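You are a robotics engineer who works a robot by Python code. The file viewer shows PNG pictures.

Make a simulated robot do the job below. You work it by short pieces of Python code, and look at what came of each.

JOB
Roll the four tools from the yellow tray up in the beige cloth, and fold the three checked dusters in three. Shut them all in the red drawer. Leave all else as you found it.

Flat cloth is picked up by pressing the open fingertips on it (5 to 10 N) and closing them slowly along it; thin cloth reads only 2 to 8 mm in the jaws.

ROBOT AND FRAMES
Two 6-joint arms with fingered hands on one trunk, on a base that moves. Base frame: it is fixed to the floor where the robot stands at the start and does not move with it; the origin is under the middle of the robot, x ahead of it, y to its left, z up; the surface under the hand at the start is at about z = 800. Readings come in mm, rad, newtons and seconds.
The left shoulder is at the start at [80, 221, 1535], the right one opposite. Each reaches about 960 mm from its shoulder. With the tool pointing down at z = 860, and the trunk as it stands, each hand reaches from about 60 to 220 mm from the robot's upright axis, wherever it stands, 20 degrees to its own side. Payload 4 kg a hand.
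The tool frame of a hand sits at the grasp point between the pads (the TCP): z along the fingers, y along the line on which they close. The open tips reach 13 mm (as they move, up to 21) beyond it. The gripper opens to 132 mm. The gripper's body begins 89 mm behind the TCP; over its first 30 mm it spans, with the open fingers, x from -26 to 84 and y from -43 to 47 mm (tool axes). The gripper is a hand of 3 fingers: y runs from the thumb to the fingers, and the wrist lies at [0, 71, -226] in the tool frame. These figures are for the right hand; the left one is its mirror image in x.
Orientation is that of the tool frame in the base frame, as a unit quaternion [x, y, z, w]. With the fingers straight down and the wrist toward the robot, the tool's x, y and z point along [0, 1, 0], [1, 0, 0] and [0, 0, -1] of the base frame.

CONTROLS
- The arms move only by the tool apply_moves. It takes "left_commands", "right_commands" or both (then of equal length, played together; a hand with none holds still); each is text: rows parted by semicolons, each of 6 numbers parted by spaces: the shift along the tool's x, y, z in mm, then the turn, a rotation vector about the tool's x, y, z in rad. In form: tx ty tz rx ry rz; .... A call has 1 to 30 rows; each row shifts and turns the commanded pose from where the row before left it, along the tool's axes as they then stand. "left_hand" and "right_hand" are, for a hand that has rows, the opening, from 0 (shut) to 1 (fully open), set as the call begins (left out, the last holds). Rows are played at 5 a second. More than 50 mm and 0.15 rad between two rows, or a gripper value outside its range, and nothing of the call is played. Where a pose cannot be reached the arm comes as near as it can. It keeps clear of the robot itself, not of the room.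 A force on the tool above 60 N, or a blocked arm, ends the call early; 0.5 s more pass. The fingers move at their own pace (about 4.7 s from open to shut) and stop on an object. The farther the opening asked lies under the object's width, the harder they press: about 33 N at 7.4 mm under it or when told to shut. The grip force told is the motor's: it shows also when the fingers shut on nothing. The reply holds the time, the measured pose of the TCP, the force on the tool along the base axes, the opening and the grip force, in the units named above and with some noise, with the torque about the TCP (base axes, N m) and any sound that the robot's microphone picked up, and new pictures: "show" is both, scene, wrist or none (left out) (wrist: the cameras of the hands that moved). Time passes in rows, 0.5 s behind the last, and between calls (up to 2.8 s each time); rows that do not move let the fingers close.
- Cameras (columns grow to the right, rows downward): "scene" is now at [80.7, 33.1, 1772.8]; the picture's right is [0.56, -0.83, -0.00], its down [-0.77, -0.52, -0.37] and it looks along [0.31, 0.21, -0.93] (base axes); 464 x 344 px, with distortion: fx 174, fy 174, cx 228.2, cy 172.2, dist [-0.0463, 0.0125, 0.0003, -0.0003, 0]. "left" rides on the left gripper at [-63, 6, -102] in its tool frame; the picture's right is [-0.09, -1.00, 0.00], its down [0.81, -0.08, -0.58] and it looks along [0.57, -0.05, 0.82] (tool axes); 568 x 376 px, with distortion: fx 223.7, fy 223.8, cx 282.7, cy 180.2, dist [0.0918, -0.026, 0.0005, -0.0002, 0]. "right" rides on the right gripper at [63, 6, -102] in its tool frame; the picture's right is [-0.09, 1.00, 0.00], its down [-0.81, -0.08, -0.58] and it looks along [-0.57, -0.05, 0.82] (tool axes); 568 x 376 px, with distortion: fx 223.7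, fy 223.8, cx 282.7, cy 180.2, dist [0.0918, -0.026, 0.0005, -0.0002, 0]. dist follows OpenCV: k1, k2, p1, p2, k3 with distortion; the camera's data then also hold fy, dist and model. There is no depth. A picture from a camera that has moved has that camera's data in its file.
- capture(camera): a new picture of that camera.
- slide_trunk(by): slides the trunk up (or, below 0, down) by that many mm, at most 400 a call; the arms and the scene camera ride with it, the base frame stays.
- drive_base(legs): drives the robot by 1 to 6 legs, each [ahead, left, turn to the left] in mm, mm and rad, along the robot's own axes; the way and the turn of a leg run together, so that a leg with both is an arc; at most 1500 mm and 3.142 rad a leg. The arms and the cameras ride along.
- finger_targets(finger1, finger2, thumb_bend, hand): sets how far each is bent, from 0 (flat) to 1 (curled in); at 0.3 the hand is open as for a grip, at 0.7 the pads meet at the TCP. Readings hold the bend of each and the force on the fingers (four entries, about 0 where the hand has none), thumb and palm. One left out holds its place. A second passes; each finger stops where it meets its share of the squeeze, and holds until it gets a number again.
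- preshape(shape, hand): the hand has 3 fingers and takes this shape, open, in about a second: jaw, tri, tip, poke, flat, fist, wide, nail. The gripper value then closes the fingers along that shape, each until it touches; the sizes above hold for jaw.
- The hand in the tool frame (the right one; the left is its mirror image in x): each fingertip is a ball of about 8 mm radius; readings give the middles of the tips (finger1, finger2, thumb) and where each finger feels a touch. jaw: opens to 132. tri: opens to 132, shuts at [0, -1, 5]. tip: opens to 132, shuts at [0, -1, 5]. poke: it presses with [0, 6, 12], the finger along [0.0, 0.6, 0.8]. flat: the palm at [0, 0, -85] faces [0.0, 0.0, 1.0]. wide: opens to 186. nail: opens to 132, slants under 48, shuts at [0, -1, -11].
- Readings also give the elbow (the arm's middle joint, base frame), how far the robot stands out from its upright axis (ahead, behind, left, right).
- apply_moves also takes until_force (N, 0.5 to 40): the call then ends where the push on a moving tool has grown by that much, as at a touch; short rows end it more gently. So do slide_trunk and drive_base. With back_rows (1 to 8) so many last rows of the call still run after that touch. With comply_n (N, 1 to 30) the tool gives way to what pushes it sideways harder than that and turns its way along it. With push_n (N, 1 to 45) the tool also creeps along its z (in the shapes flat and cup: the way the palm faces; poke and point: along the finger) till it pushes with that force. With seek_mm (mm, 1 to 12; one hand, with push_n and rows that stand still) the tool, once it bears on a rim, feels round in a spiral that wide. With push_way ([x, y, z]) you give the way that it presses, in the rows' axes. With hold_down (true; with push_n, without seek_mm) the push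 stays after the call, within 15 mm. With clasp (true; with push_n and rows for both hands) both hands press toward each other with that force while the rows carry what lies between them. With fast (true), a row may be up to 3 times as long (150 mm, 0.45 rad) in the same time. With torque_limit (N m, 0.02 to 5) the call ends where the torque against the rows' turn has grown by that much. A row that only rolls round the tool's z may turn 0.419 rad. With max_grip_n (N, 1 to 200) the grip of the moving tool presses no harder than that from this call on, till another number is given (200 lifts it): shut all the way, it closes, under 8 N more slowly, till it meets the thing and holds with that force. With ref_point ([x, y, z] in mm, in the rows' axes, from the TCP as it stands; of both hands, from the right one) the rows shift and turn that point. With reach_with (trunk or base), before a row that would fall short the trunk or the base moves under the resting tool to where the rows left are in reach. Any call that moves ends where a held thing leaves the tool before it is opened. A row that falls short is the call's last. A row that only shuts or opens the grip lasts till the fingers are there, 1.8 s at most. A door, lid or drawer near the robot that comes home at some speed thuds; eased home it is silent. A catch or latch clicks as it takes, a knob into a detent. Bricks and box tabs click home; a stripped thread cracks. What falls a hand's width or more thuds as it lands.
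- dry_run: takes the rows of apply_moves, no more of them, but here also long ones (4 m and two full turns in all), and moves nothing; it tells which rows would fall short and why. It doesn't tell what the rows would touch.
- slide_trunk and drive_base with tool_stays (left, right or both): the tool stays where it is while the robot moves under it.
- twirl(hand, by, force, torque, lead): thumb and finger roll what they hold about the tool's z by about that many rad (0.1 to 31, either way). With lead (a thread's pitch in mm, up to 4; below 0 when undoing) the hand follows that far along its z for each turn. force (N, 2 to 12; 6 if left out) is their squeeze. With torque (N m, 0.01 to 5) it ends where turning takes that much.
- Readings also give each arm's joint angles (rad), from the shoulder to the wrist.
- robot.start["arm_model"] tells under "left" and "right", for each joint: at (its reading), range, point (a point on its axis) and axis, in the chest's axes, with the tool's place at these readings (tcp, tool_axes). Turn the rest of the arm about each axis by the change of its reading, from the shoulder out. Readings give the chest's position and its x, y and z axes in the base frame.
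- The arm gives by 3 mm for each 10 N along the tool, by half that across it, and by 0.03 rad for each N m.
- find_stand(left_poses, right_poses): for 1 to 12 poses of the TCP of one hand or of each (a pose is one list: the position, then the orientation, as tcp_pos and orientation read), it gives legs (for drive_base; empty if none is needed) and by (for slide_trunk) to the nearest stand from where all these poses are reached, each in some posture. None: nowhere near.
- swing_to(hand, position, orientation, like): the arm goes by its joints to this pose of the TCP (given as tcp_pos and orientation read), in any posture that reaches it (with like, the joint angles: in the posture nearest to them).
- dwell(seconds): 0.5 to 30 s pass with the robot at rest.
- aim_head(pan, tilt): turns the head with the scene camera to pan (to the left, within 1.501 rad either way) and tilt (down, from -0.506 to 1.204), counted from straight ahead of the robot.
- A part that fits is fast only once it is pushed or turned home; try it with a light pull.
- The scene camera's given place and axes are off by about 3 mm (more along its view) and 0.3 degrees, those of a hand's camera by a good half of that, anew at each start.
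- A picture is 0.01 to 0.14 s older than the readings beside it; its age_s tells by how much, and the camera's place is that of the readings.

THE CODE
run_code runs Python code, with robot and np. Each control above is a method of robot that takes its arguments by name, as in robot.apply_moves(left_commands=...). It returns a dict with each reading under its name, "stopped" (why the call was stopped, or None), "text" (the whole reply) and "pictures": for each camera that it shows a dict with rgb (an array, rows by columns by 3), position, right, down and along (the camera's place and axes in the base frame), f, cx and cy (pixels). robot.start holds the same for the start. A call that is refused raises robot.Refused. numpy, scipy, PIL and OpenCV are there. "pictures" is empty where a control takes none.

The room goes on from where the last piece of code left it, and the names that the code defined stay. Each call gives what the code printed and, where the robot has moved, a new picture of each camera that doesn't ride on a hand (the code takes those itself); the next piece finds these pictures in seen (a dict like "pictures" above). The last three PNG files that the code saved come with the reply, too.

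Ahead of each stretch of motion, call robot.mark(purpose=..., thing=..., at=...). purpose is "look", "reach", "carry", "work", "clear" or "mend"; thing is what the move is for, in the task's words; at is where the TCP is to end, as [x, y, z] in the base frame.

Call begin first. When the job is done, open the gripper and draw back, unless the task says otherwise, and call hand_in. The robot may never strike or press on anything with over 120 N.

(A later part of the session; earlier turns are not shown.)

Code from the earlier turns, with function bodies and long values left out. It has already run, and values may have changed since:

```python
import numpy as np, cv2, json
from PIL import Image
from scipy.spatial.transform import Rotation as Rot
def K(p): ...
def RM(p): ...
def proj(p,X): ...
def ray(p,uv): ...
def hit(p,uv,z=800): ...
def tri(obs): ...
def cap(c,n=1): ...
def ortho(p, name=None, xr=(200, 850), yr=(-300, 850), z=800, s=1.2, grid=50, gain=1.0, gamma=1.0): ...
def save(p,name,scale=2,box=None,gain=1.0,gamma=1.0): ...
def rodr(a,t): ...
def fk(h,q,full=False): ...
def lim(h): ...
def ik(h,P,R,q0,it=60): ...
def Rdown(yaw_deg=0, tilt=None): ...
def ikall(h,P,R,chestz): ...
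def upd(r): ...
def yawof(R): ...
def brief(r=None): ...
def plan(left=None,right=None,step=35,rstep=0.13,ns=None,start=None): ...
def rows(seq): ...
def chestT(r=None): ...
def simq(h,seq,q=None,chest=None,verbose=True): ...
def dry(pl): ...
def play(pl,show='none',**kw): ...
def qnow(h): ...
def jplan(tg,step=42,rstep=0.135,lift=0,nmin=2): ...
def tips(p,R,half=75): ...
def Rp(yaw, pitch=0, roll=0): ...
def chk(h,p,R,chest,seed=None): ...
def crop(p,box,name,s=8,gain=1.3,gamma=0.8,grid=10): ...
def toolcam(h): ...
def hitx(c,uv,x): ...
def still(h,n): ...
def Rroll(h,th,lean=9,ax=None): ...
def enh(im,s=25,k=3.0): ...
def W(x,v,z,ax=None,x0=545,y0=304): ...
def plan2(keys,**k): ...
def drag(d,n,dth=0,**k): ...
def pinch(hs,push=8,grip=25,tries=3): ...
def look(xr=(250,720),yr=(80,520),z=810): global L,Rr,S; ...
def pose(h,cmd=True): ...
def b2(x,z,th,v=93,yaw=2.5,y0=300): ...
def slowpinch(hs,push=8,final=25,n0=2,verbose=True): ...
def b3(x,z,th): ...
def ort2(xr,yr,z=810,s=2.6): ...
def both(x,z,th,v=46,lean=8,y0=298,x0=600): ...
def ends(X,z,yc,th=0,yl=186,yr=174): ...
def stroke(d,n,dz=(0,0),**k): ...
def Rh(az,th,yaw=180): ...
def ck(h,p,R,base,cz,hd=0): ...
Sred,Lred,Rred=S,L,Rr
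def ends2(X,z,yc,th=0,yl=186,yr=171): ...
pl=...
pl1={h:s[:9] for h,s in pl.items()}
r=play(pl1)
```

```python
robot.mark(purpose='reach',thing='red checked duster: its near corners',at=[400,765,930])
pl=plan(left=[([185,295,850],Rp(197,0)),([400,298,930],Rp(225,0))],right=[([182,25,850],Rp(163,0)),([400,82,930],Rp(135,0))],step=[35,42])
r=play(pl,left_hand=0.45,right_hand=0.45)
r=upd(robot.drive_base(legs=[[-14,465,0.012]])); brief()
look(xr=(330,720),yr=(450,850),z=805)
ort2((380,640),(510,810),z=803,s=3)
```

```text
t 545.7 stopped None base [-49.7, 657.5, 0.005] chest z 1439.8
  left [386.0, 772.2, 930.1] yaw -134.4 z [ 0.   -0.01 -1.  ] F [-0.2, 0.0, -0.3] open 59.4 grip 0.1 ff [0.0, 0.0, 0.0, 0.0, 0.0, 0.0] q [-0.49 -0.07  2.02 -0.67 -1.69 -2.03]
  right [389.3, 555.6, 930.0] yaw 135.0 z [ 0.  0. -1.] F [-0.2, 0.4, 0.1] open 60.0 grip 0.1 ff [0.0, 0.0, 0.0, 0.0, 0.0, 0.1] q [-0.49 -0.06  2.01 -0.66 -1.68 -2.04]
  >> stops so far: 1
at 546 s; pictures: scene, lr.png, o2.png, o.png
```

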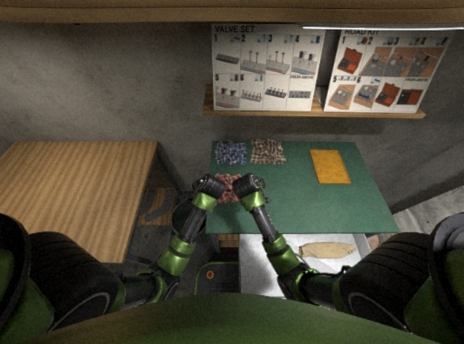

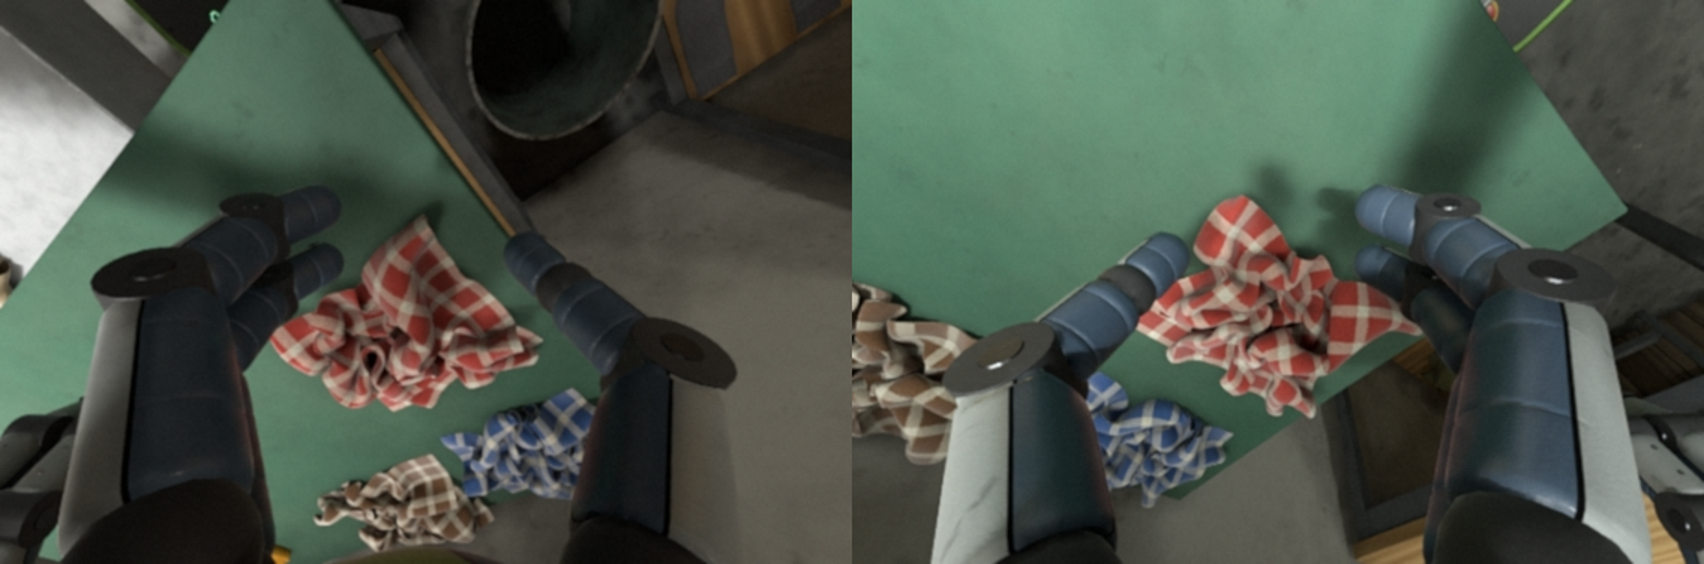

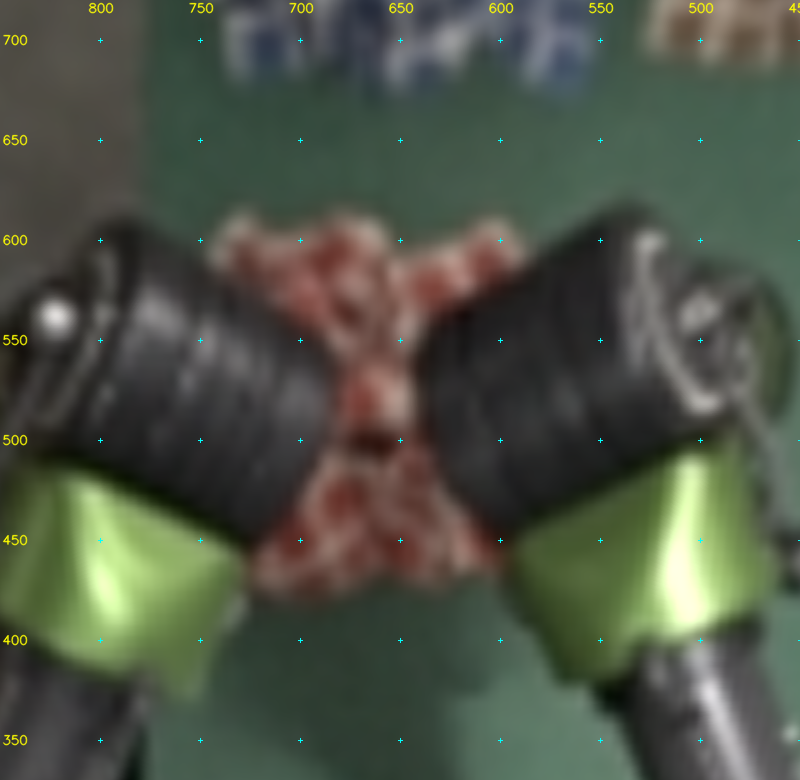

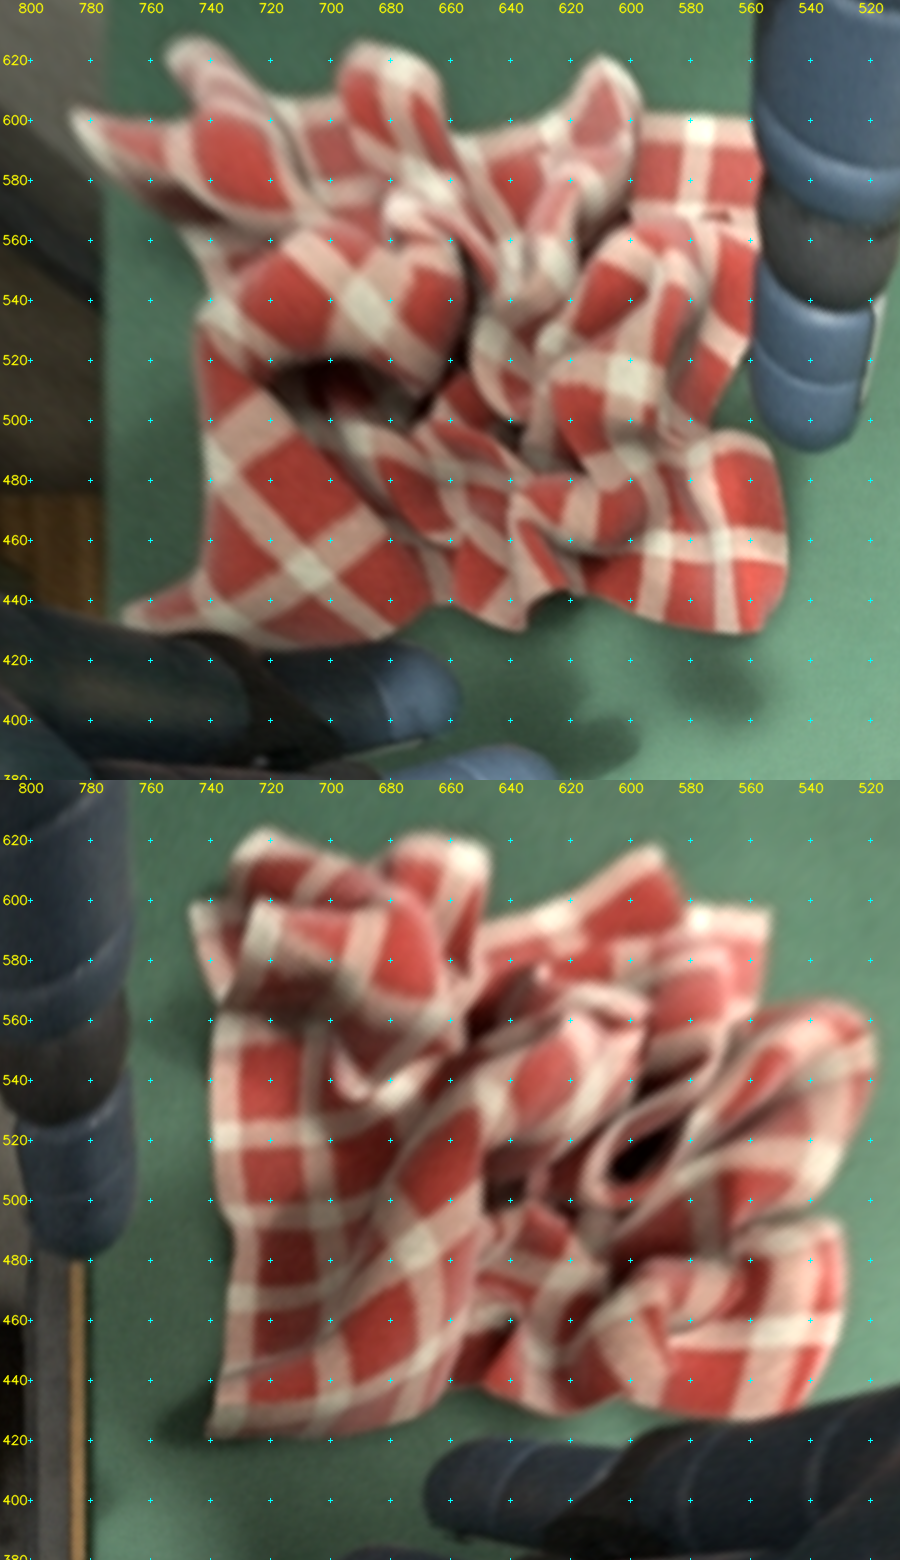

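```python
L=cap('left',12); Rr=cap('right',12)
crop(L,(170,130,375,285),'a.png',s=6,gain=1.4,gamma=0.9,grid=20)
crop(Rr,(180,120,390,290),'b.png',s=6,gain=1.25,gamma=0.9,grid=20)
crop(Lred,(305,0,568,150),'c.png',s=5,gain=1.25,gamma=0.9,grid=20)
```

```text
at 546 s; pictures: a.png, b.png, c.png
```

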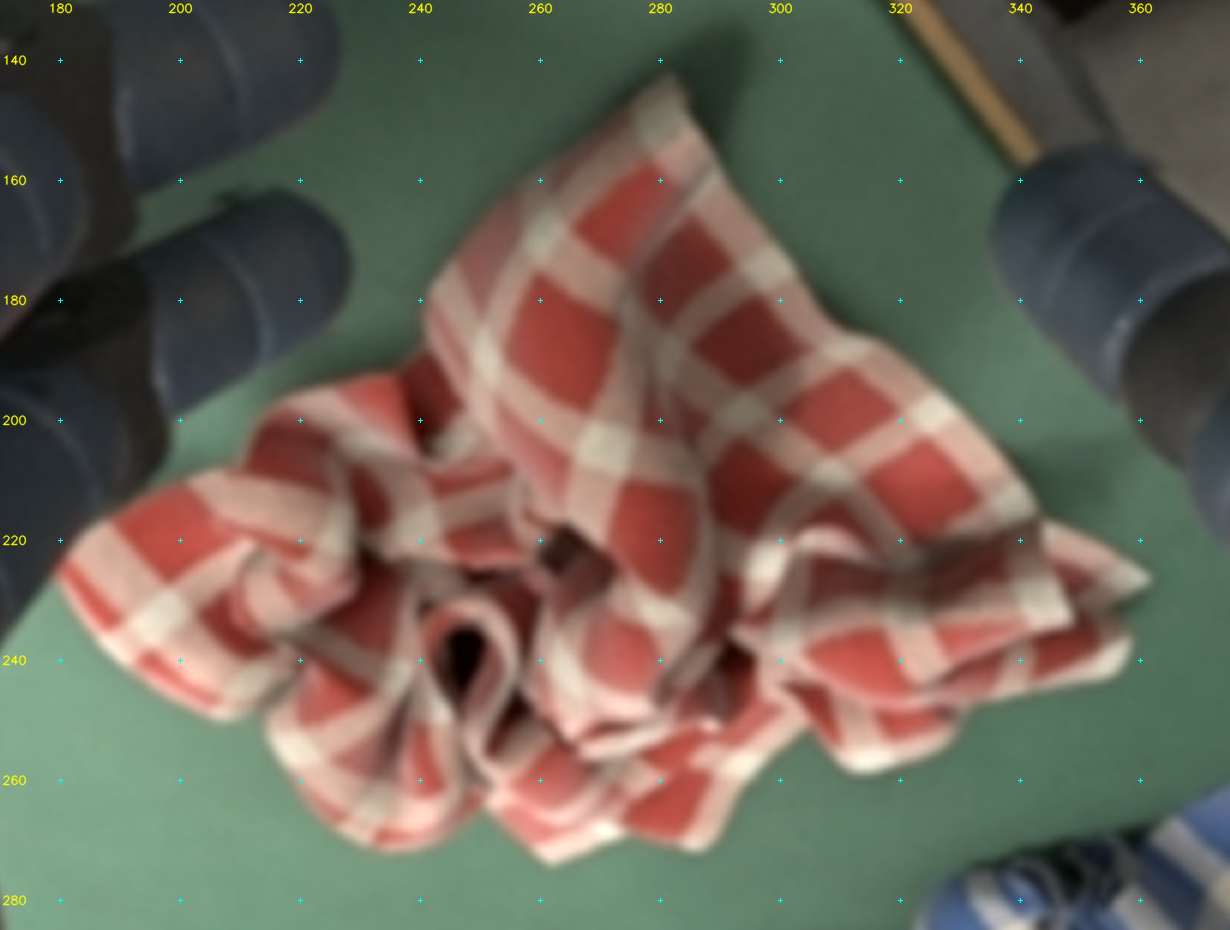

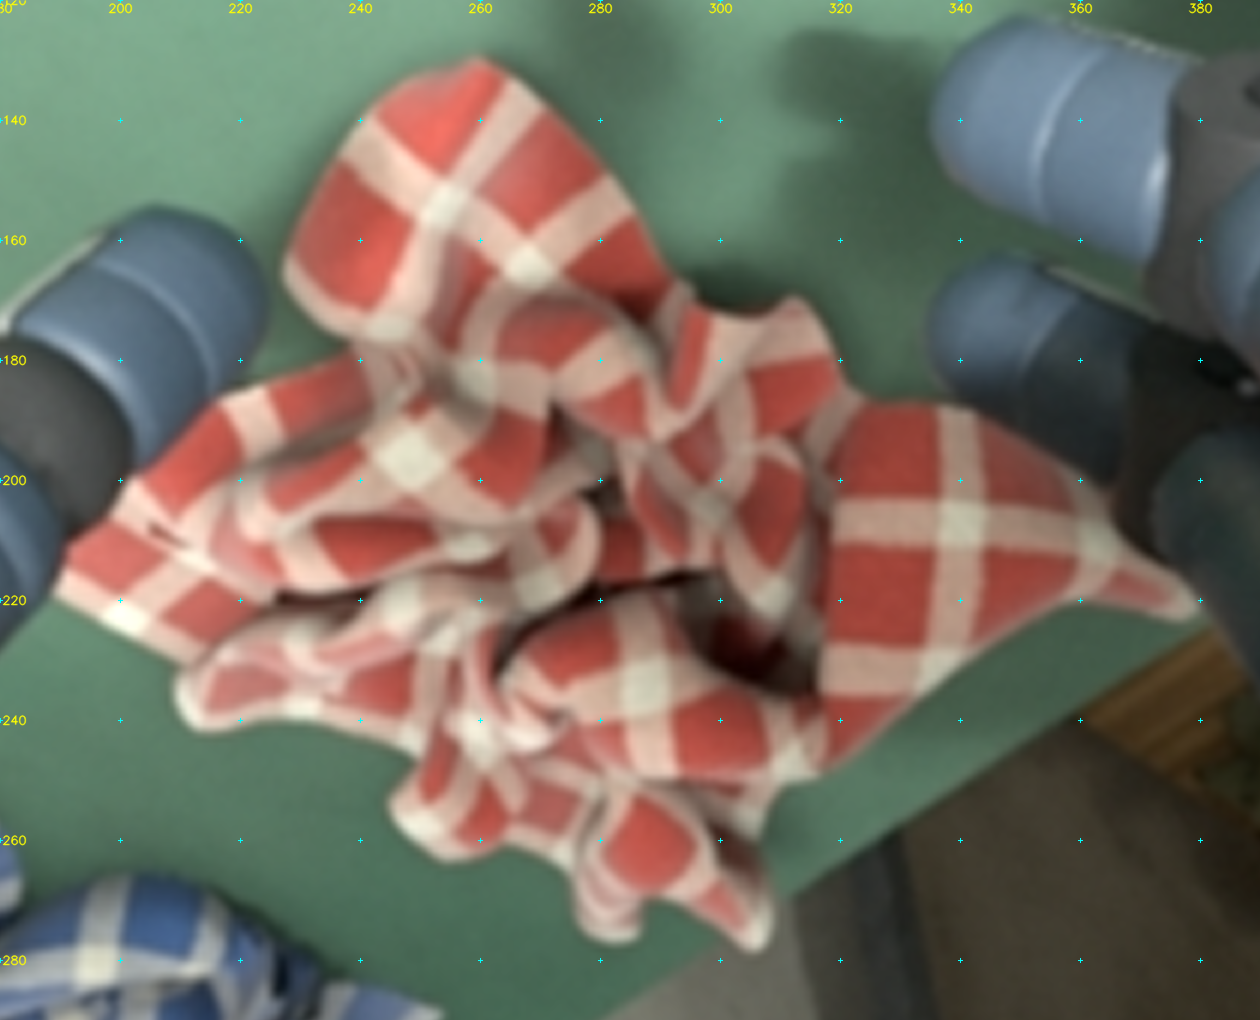

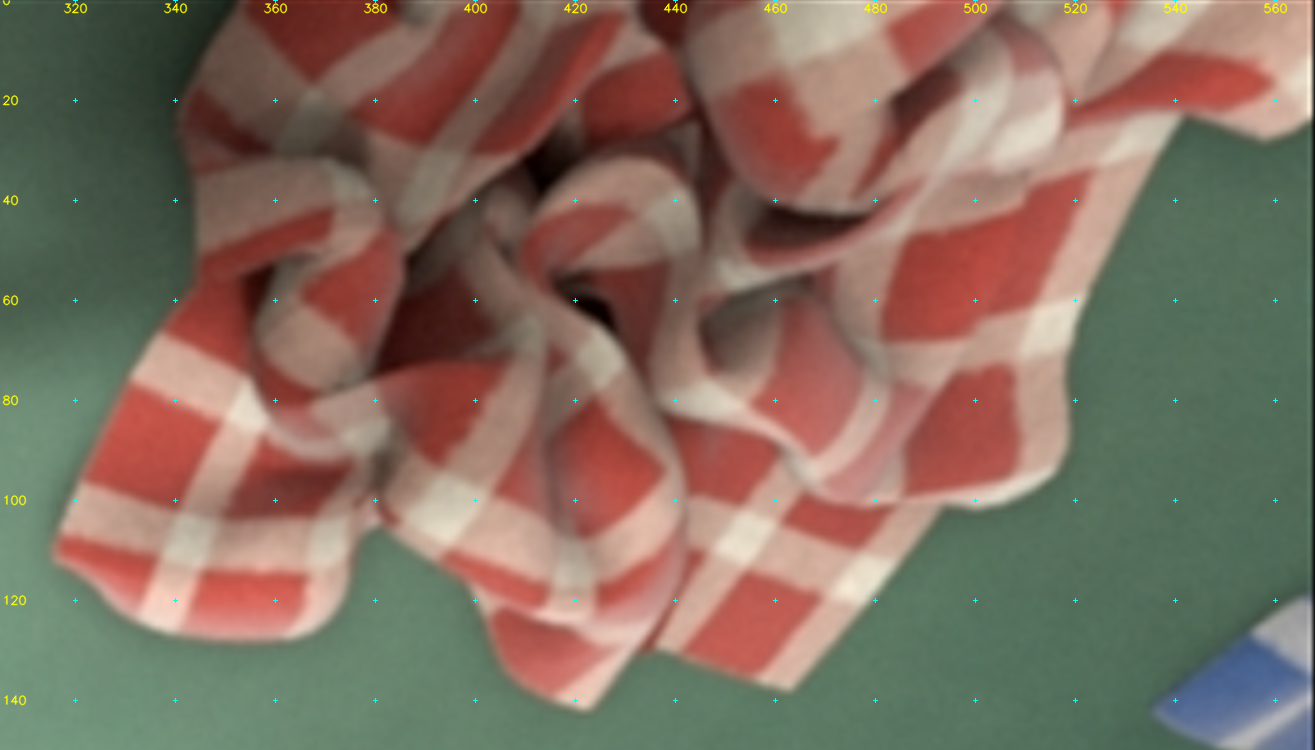

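```python
for n,v in dict(tipL=[(L,(281.5,142.5)),(Rr,(379,220))],crossL=[(L,(260,168)),(Rr,(363,212))],crossL2=[(L,(251,190)),(Rr,(340.5,207))],crossL3=[(L,(271,205)),(Rr,(337,231))],
    cornerR=[(L,(179.5,225)),(Rr,(260,129.5)),(Lred,(315.7,110))],crossR=[(L,(198.5,230.5)),(Rr,(254,153.5)),(Lred,(342.5,107.5))],crossR2=[(Rr,(268,164.5)),(Lred,(355,82))],
    crossR3=[(Rr,(245,175)),(Lred,(370,108))],farR=[(Rr,(189,219)),(Lred,(463,138)),(L,(262,274))]).items():
    p,e=tri(v); print(n,np.round(p,1),np.round(e,1))
print([np.round(hit(L,uv,802)[0][:2],1) for uv in [(298,175),(310,188),(325,198),(338,214),(361.5,226)]])
print([np.round(hit(Lred,uv,802)[0][:2],1) for uv in [(478,116),(454,107),(463,138)]])
```

```text
tipL [419.8 745.9 819.5] [4.4 3.6]
crossL [422.9 711.7 828.2] [2.1 1.8]
crossL2 [436.1 684.5 829.5] [0.5 0.5]
crossL3 [457.5 697.  845.1] [0.3 0.3]
cornerR [425.  556.7 812.1] [1.1 1.7 2.9]
crossR [450.2 566.3 812.9] [0.5 1.9 1.7]
crossR2 [455.1 589.2 807.2] [1.3 1.6]
crossR3 [472.7 572.3 824.7] [1.8 2. ]
farR [591.4 557.5 808.2] [1.8 3.6 1.1]
[array([468.6, 729. ]), array([494.6, 728.9]), array([520.9, 734.7]), array([556.8, 732.9]), array([598.2, 746.8])]
[array([594.3, 578.1]), array([564.5, 582.7]), array([595.5, 553. ])]
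at 546 s; pictures: none, as the robot has not moved
```

```python
def Rc(h,dy=40,lean=10,th=0):
    s=1 if h=='left' else -1
    return Rot.from_euler('y',-th,degrees=True).as_matrix()@Rdown(180+s*dy)@Rot.from_euler('y',s*lean,degrees=True).as_matrix()
RL=Rc('left'); RR=Rc('right')
cL=np.array([433,727.]); cR=np.array([441,569.])
pl=plan(left=[([*(cL+[-8,8]),868],RL),([*cL,819],RL)],right=[([*(cR+[-8,-8]),868],RR),([*cR,819],RR)],step=[25,13])
for h in pl: simq(h,pl[h])
dry(pl)
for h,R,c in (('left',RL,cL),('right',RR,cR)): print(h,'wrist',np.round(np.r_[c,815]+R@[0,71,-226]))
```

```text
left rows 8 worst err 0.3 min margin 0.33 end q [-0.49 -0.04  1.65 -0.62 -1.23 -1.8 ]
right rows 8 worst err 0.3 min margin 0.33 end q [-0.41 -0.05  1.67 -0.59 -1.19 -1.87]
every row is in reach
left fingertips at the last pose, as now bent (base frame): [[397.0, 708.0, 811.0], [412.0, 690.0, 816.0], [463.0, 749.0, 815.0]]
right fingertips at the last pose, as now bent (base frame): [[404.0, 583.0, 812.0], [419.0, 601.0, 816.0], [471.0, 542.0, 815.0]]
left wrist [ 353.  711. 1038.]
right wrist [ 361.  585. 1038.]
at 546 s; pictures: scene
```

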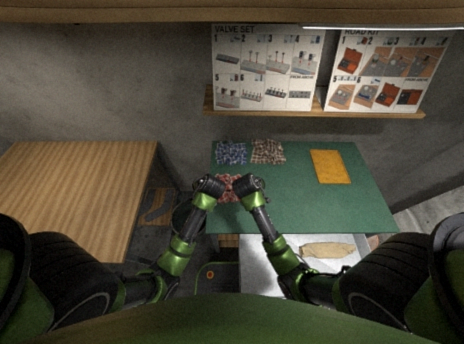

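```python
def Rc(h,dy=40,lean=10,th=0,tx=0):
    s=1 if h=='left' else -1
    return Rot.from_euler('y',-th,degrees=True).as_matrix()@Rdown(180+s*dy)@Rot.from_euler('y',s*lean,degrees=True).as_matrix()@Rot.from_euler('x',tx,degrees=True).as_matrix()
def lr(g=1.25,n=3):
    global L,Rr
    L=cap('left',n); Rr=cap('right',n)
    Image.fromarray(np.hstack([np.clip(L['rgb']*g,0,255),np.clip(Rr['rgb']*g,0,255)]).astype(np.uint8)).resize((1704,564),Image.BICUBIC).save('lr.png')
RL=Rc('left',tx=-2.5); RR=Rc('right',tx=-2.5)
robot.mark(purpose='reach',thing='red checked duster: its near corners',at=[433,727,815])
pl=plan(left=[([*(cL+[-8,8]),868],RL),([*cL,819],RL)],right=[([*(cR+[-8,-8]),868],RR),([*cR,819],RR)],step=[25,13])
r=play(pl,left_hand=0.47,right_hand=0.44); brief(); lr(1.3)
```

```text
t 548.2 stopped None base [-48.1, 658.3, -0.001] chest z 1439.8
  left [433.6, 724.3, 819.1] yaw -140.4 z [ 0.07 -0.16 -0.98] F [-0.7, 0.4, 0.1] open 61.2 grip 0.1 ff [0.0, 0.0, 0.0, 0.0, 0.0, 0.1] q [-0.46 -0.04  1.66 -0.56 -1.24 -1.84]
  right [441.3, 566.1, 818.4] yaw 140.3 z [ 0.08  0.17 -0.98] F [-0.6, -0.1, 0.1] open 58.0 grip 0.1 ff [0.0, 0.0, 0.0, 0.1, 0.1, 0.1] q [-0.38 -0.05  1.68 -0.53 -1.2  -1.91]
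  >> left joints allow a turn about the tool's z of: [0.873, -1.222]
  >> right joints allow a turn about the tool's z of: [1.396, -0.698]
  >> stops so far: 1
at 548 s; pictures: scene, lr.png
```

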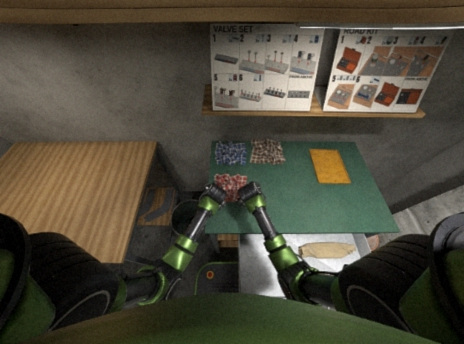

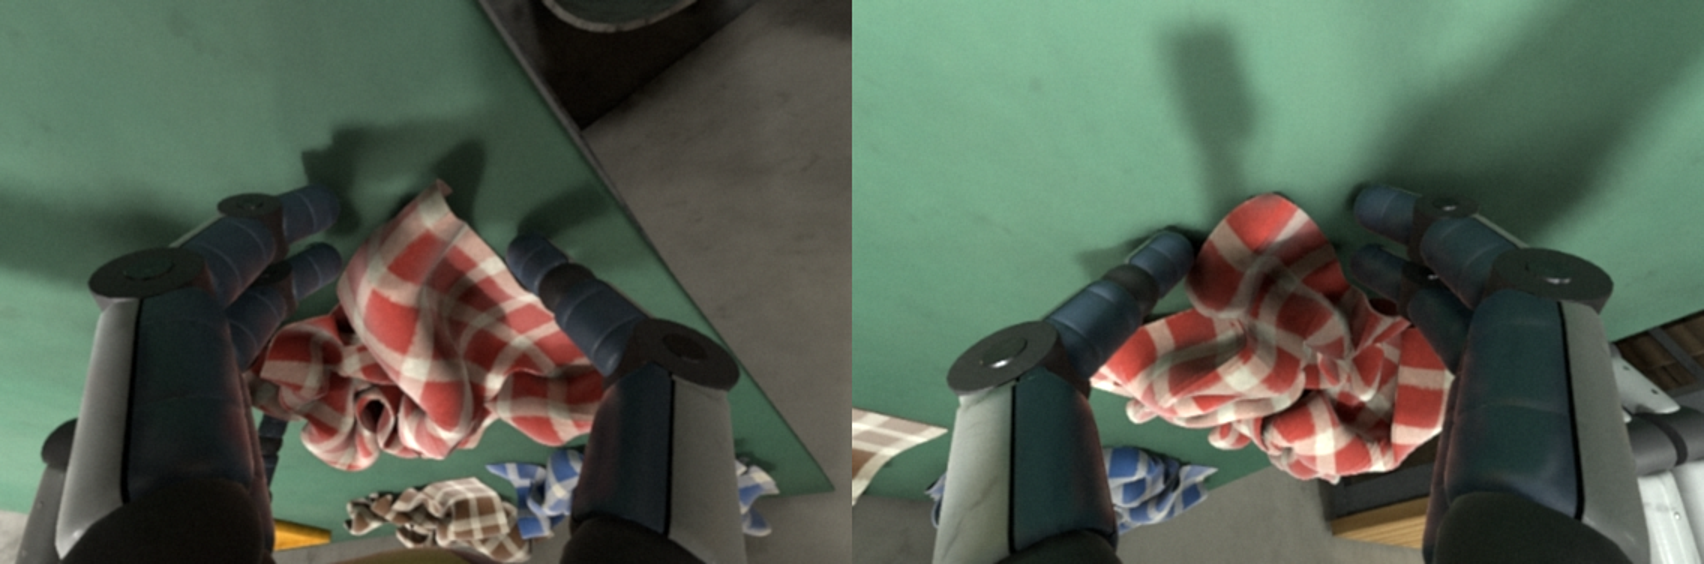

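```python
L=cap('left',12); Rr=cap('right',12)
crop(L,(205,100,385,270),'a.png',s=6,gain=1.6,gamma=0.9,grid=0)
crop(Rr,(195,110,375,260),'b.png',s=6,gain=1.5,gamma=0.9,grid=0)
```

```text
at 548 s; pictures: a.png, b.png
```

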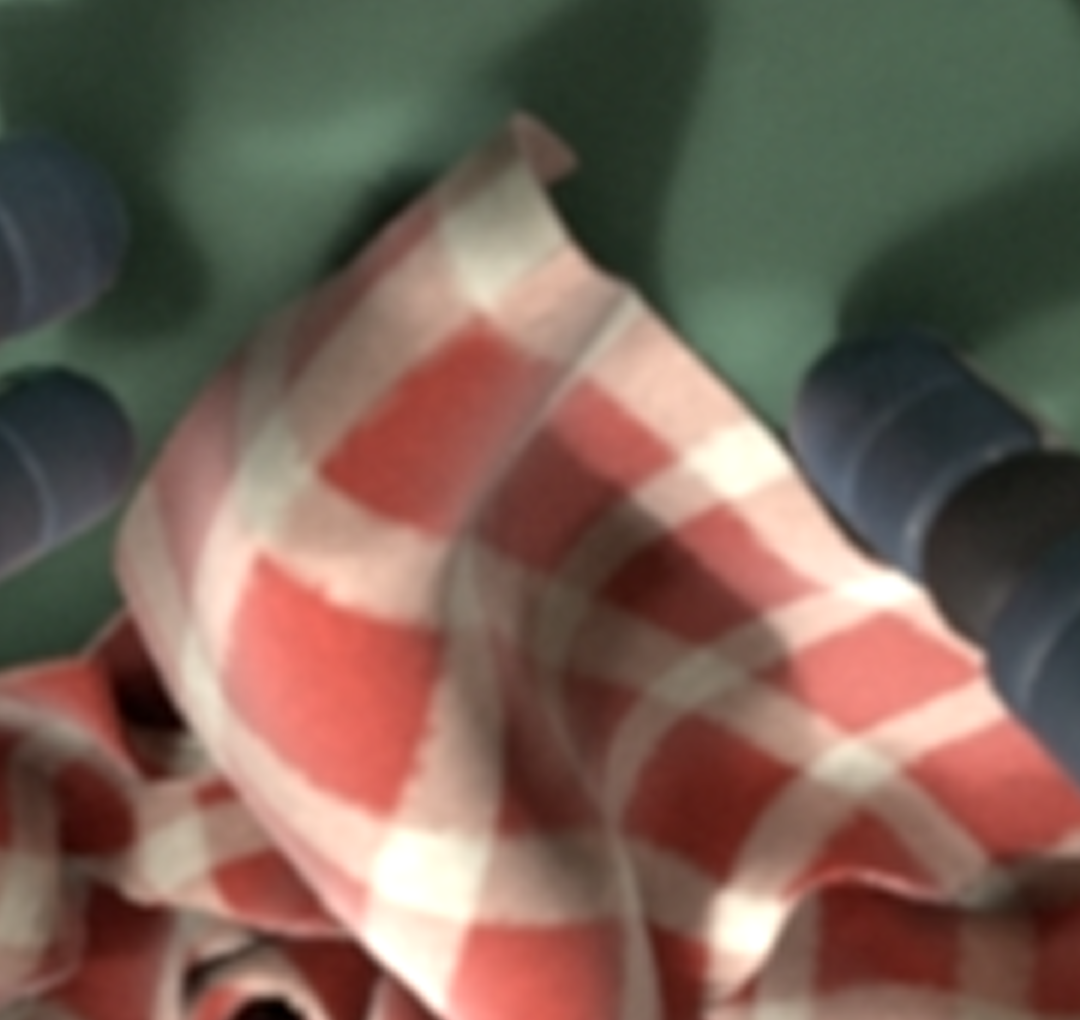

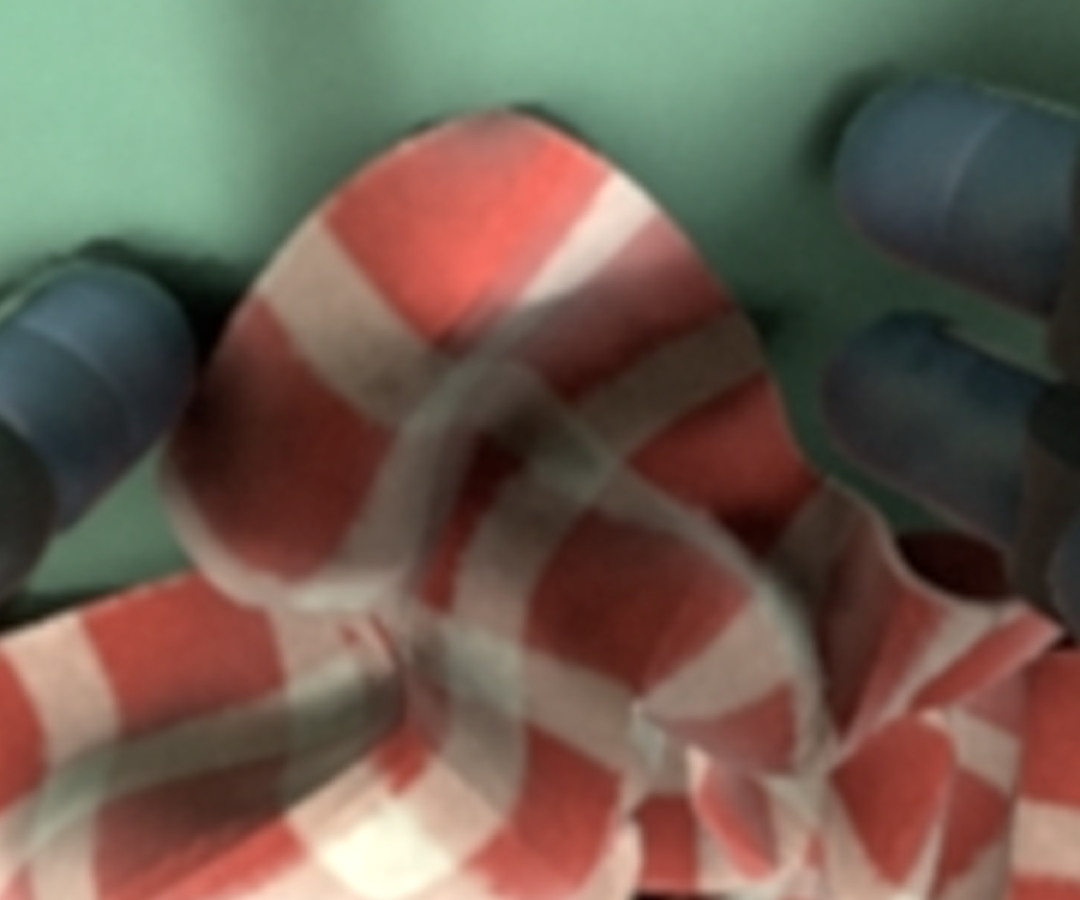

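```python
r=play(plan(left=[([429,730,817],RL)],right=[([439.5,565.5,817],RR)],ns=[2]))
r=slowpinch(['left','right'],push=6,final=25)
print(r['left_fingertips'],r['right_fingertips'])
L0=cap('left',6); R0=cap('right',6)
robot.mark(purpose='carry',thing='red checked duster',at=[420,745,870])
r=play(plan(left=[([425,735,860],RL)],right=[([430,555,860],RR)],ns=[4])); brief()
L=cap('left',8); Rr=cap('right',8)
crop(L,(195,100,395,300),'a.png',s=5,gain=1.6,gamma=0.9,grid=0)
crop(Rr,(175,100,375,300),'b.png',s=5,gain=1.5,gamma=0.9,grid=0)
```

```text
slow 0  [(13.9, 6.7, 5.7), (0.0, 7.0, 6.0)]
  firm  [(9.3, 21.0, 2.4), (0.0, 25.3, 3.6)]
[[-11.4, -3.8, 0.8], [12.5, -6.2, 2.0], [0.5, -17.7, 1.0]] [[12.3, 2.3, 5.5], [-11.7, 4.6, 7.4], [-0.7, -7.1, 4.4]]
t 561.0 stopped None base [-48.1, 658.3, -0.001] chest z 1439.8
  left [424.0, 735.4, 859.5] yaw -140.3 z [ 0.08 -0.16 -0.98] F [-0.7, 0.2, -0.3] open 9.9 grip 11.7 ff [0.0, 0.0, 0.0, 0.0, 0.1, 0.0] q [-0.45 -0.07  1.82 -0.54 -1.33 -1.92]
  right [429.5, 554.7, 860.6] yaw 140.7 z [ 0.08  0.16 -0.98] F [-0.5, 0.5, -0.3] open 0.0 grip 10.9 ff [0.1, 0.0, 0.0, 0.1, 0.0, 0.0] q [-0.37 -0.09  1.84 -0.5  -1.29 -1.99]
  >> left joints allow a turn about the tool's z of: [0.873, -1.047]
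  >> right joints allow a turn about the tool's z of: [1.047, -0.698]
  >> stops so far: 1
at 561 s; pictures: scene, a.png, b.png
```

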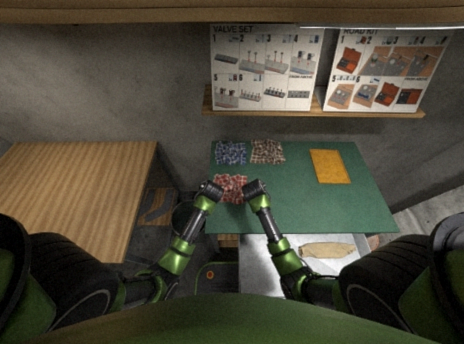

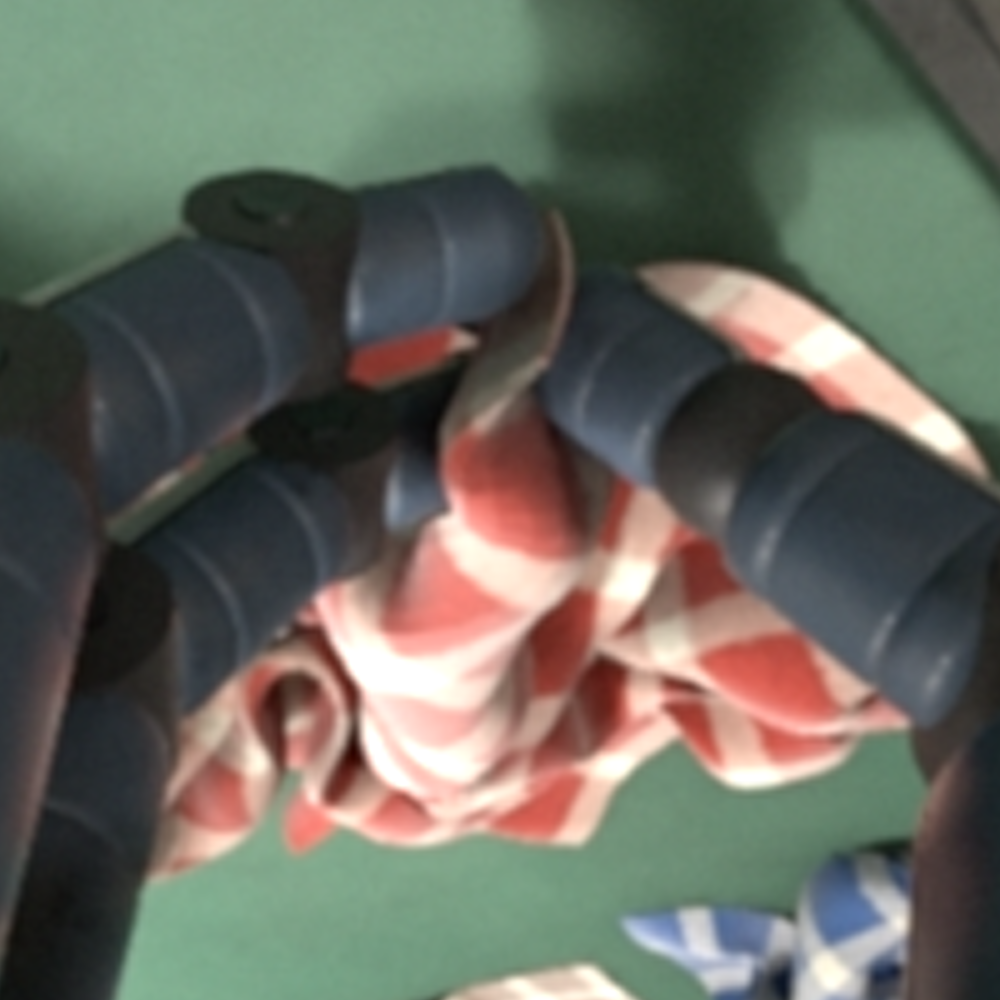

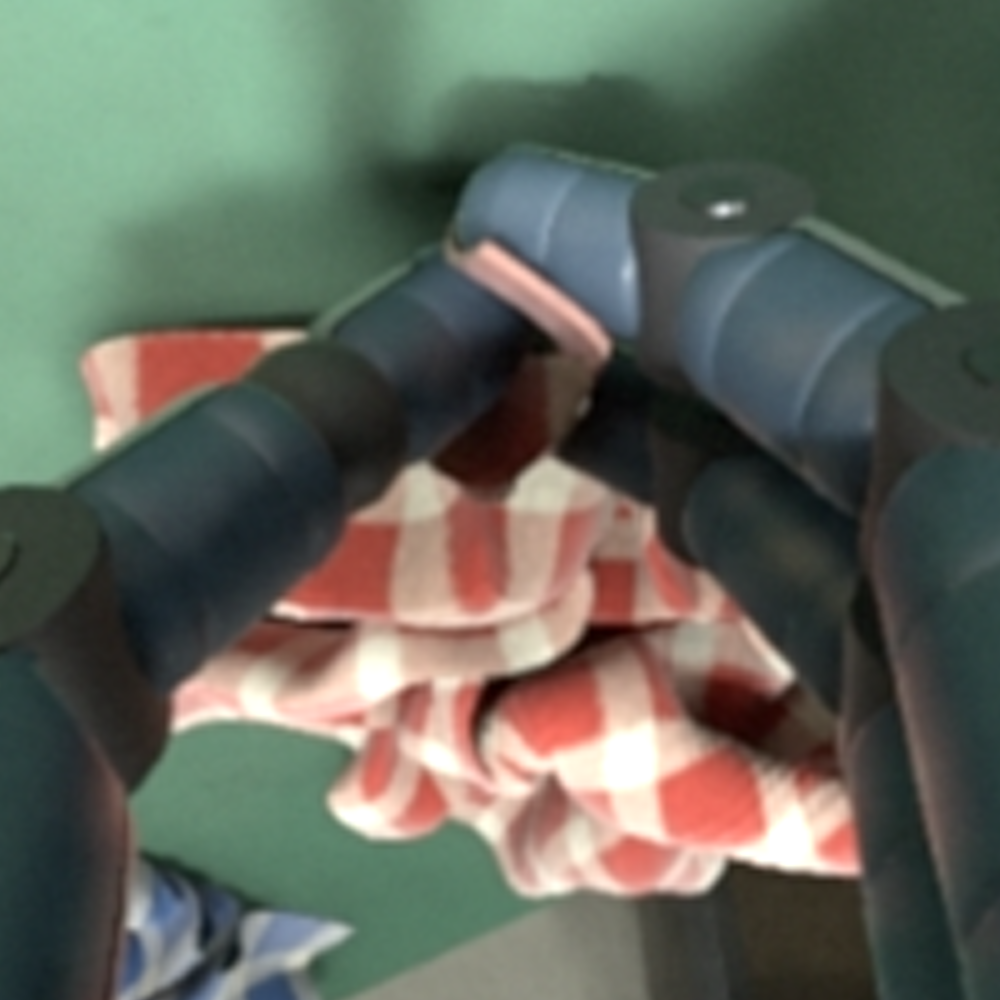

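```python
robot.mark(purpose='carry',thing='red checked duster',at=[400,750,1075])
pl=plan(left=[([410,742,950],Rc('left',40,5,10)),([400,748,1075],Rc('left',38,0,22))],right=[([410,545,950],Rc('right',40,5,10)),([400,540,1075],Rc('right',38,0,22))],step=25)
for h in pl: simq(h,pl[h])
r=play(pl); r=upd(robot.dwell(seconds=0.6)); brief()
lr(1.3,6); S=cap('scene',12); crop(S,(160,140,300,260),'a.png',s=8,gain=1.3,gamma=0.85,grid=0)
```

```text
left rows 10 worst err 0.0 min margin 0.20 end q [-0.64 -0.07  2.37 -0.88 -1.64 -2.13]
right rows 10 worst err 0.0 min margin 0.15 end q [-0.56 -0.11  2.41 -0.83 -1.6  -2.17]
t 565.1 stopped None base [-48.1, 658.3, -0.001] chest z 1439.8
  left [400.8, 748.3, 1074.7] yaw -139.9 z [ 0.38 -0.   -0.93] F [0.3, -0.4, -1.2] open 10.1 grip 11.1 ff [0.0, 0.0, 0.1, 0.0, 0.0, 0.1] q [-0.65 -0.07  2.38 -0.88 -1.64 -2.13]
  right [400.2, 541.3, 1074.4] yaw 139.8 z [ 0.37 -0.01 -0.93] F [-0.2, 0.1, -0.7] open 0.0 grip 10.9 ff [0.1, 0.0, 0.0, 0.1, 0.0, 0.0] q [-0.56 -0.11  2.42 -0.84 -1.61 -2.17]
  >> stops so far: 1
at 567 s; pictures: scene, lr.png, a.png
```

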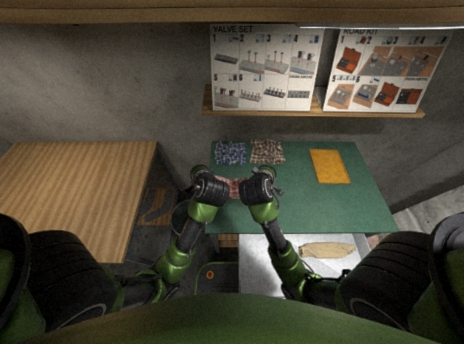

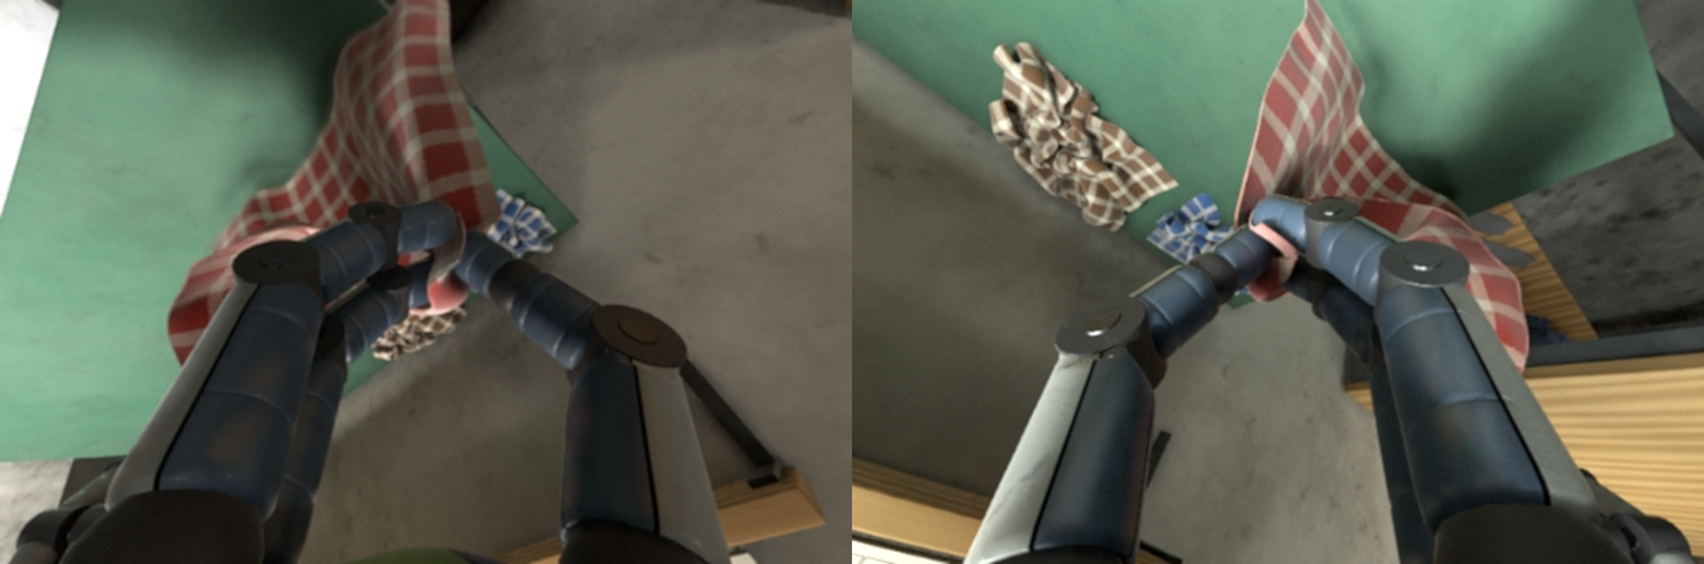

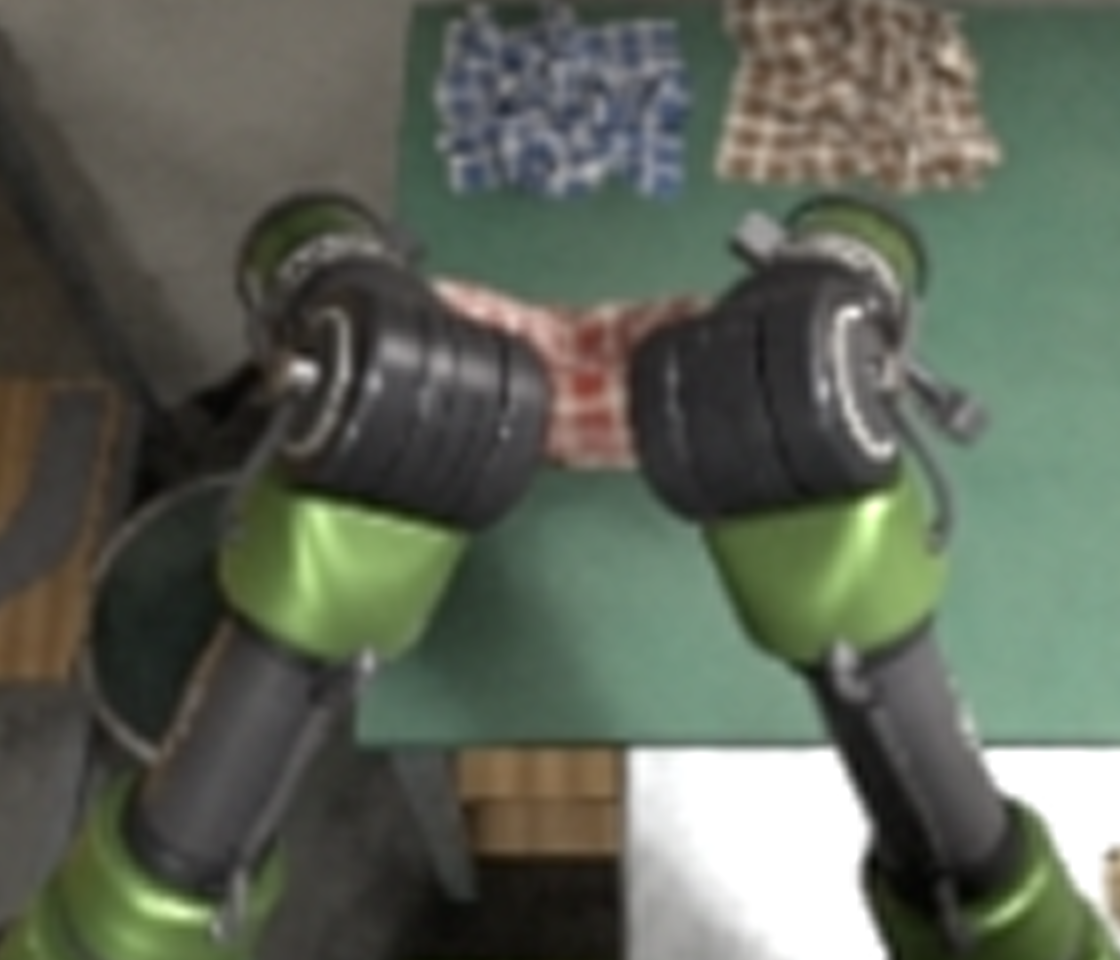

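```python
L=cap('left',12); Rr=cap('right',12)
crop(L,(100,0,350,250),'a.png',s=5,gain=2.0,gamma=0.9,grid=20)
crop(Rr,(230,0,470,260),'b.png',s=5,gain=1.7,gamma=0.9,grid=20)
print(L['position'],Rr['position'])
```

```text
[ 321.5  795.1 1153.6] [ 322.4  495.5 1152.9]
at 567 s; pictures: a.png, b.png
```

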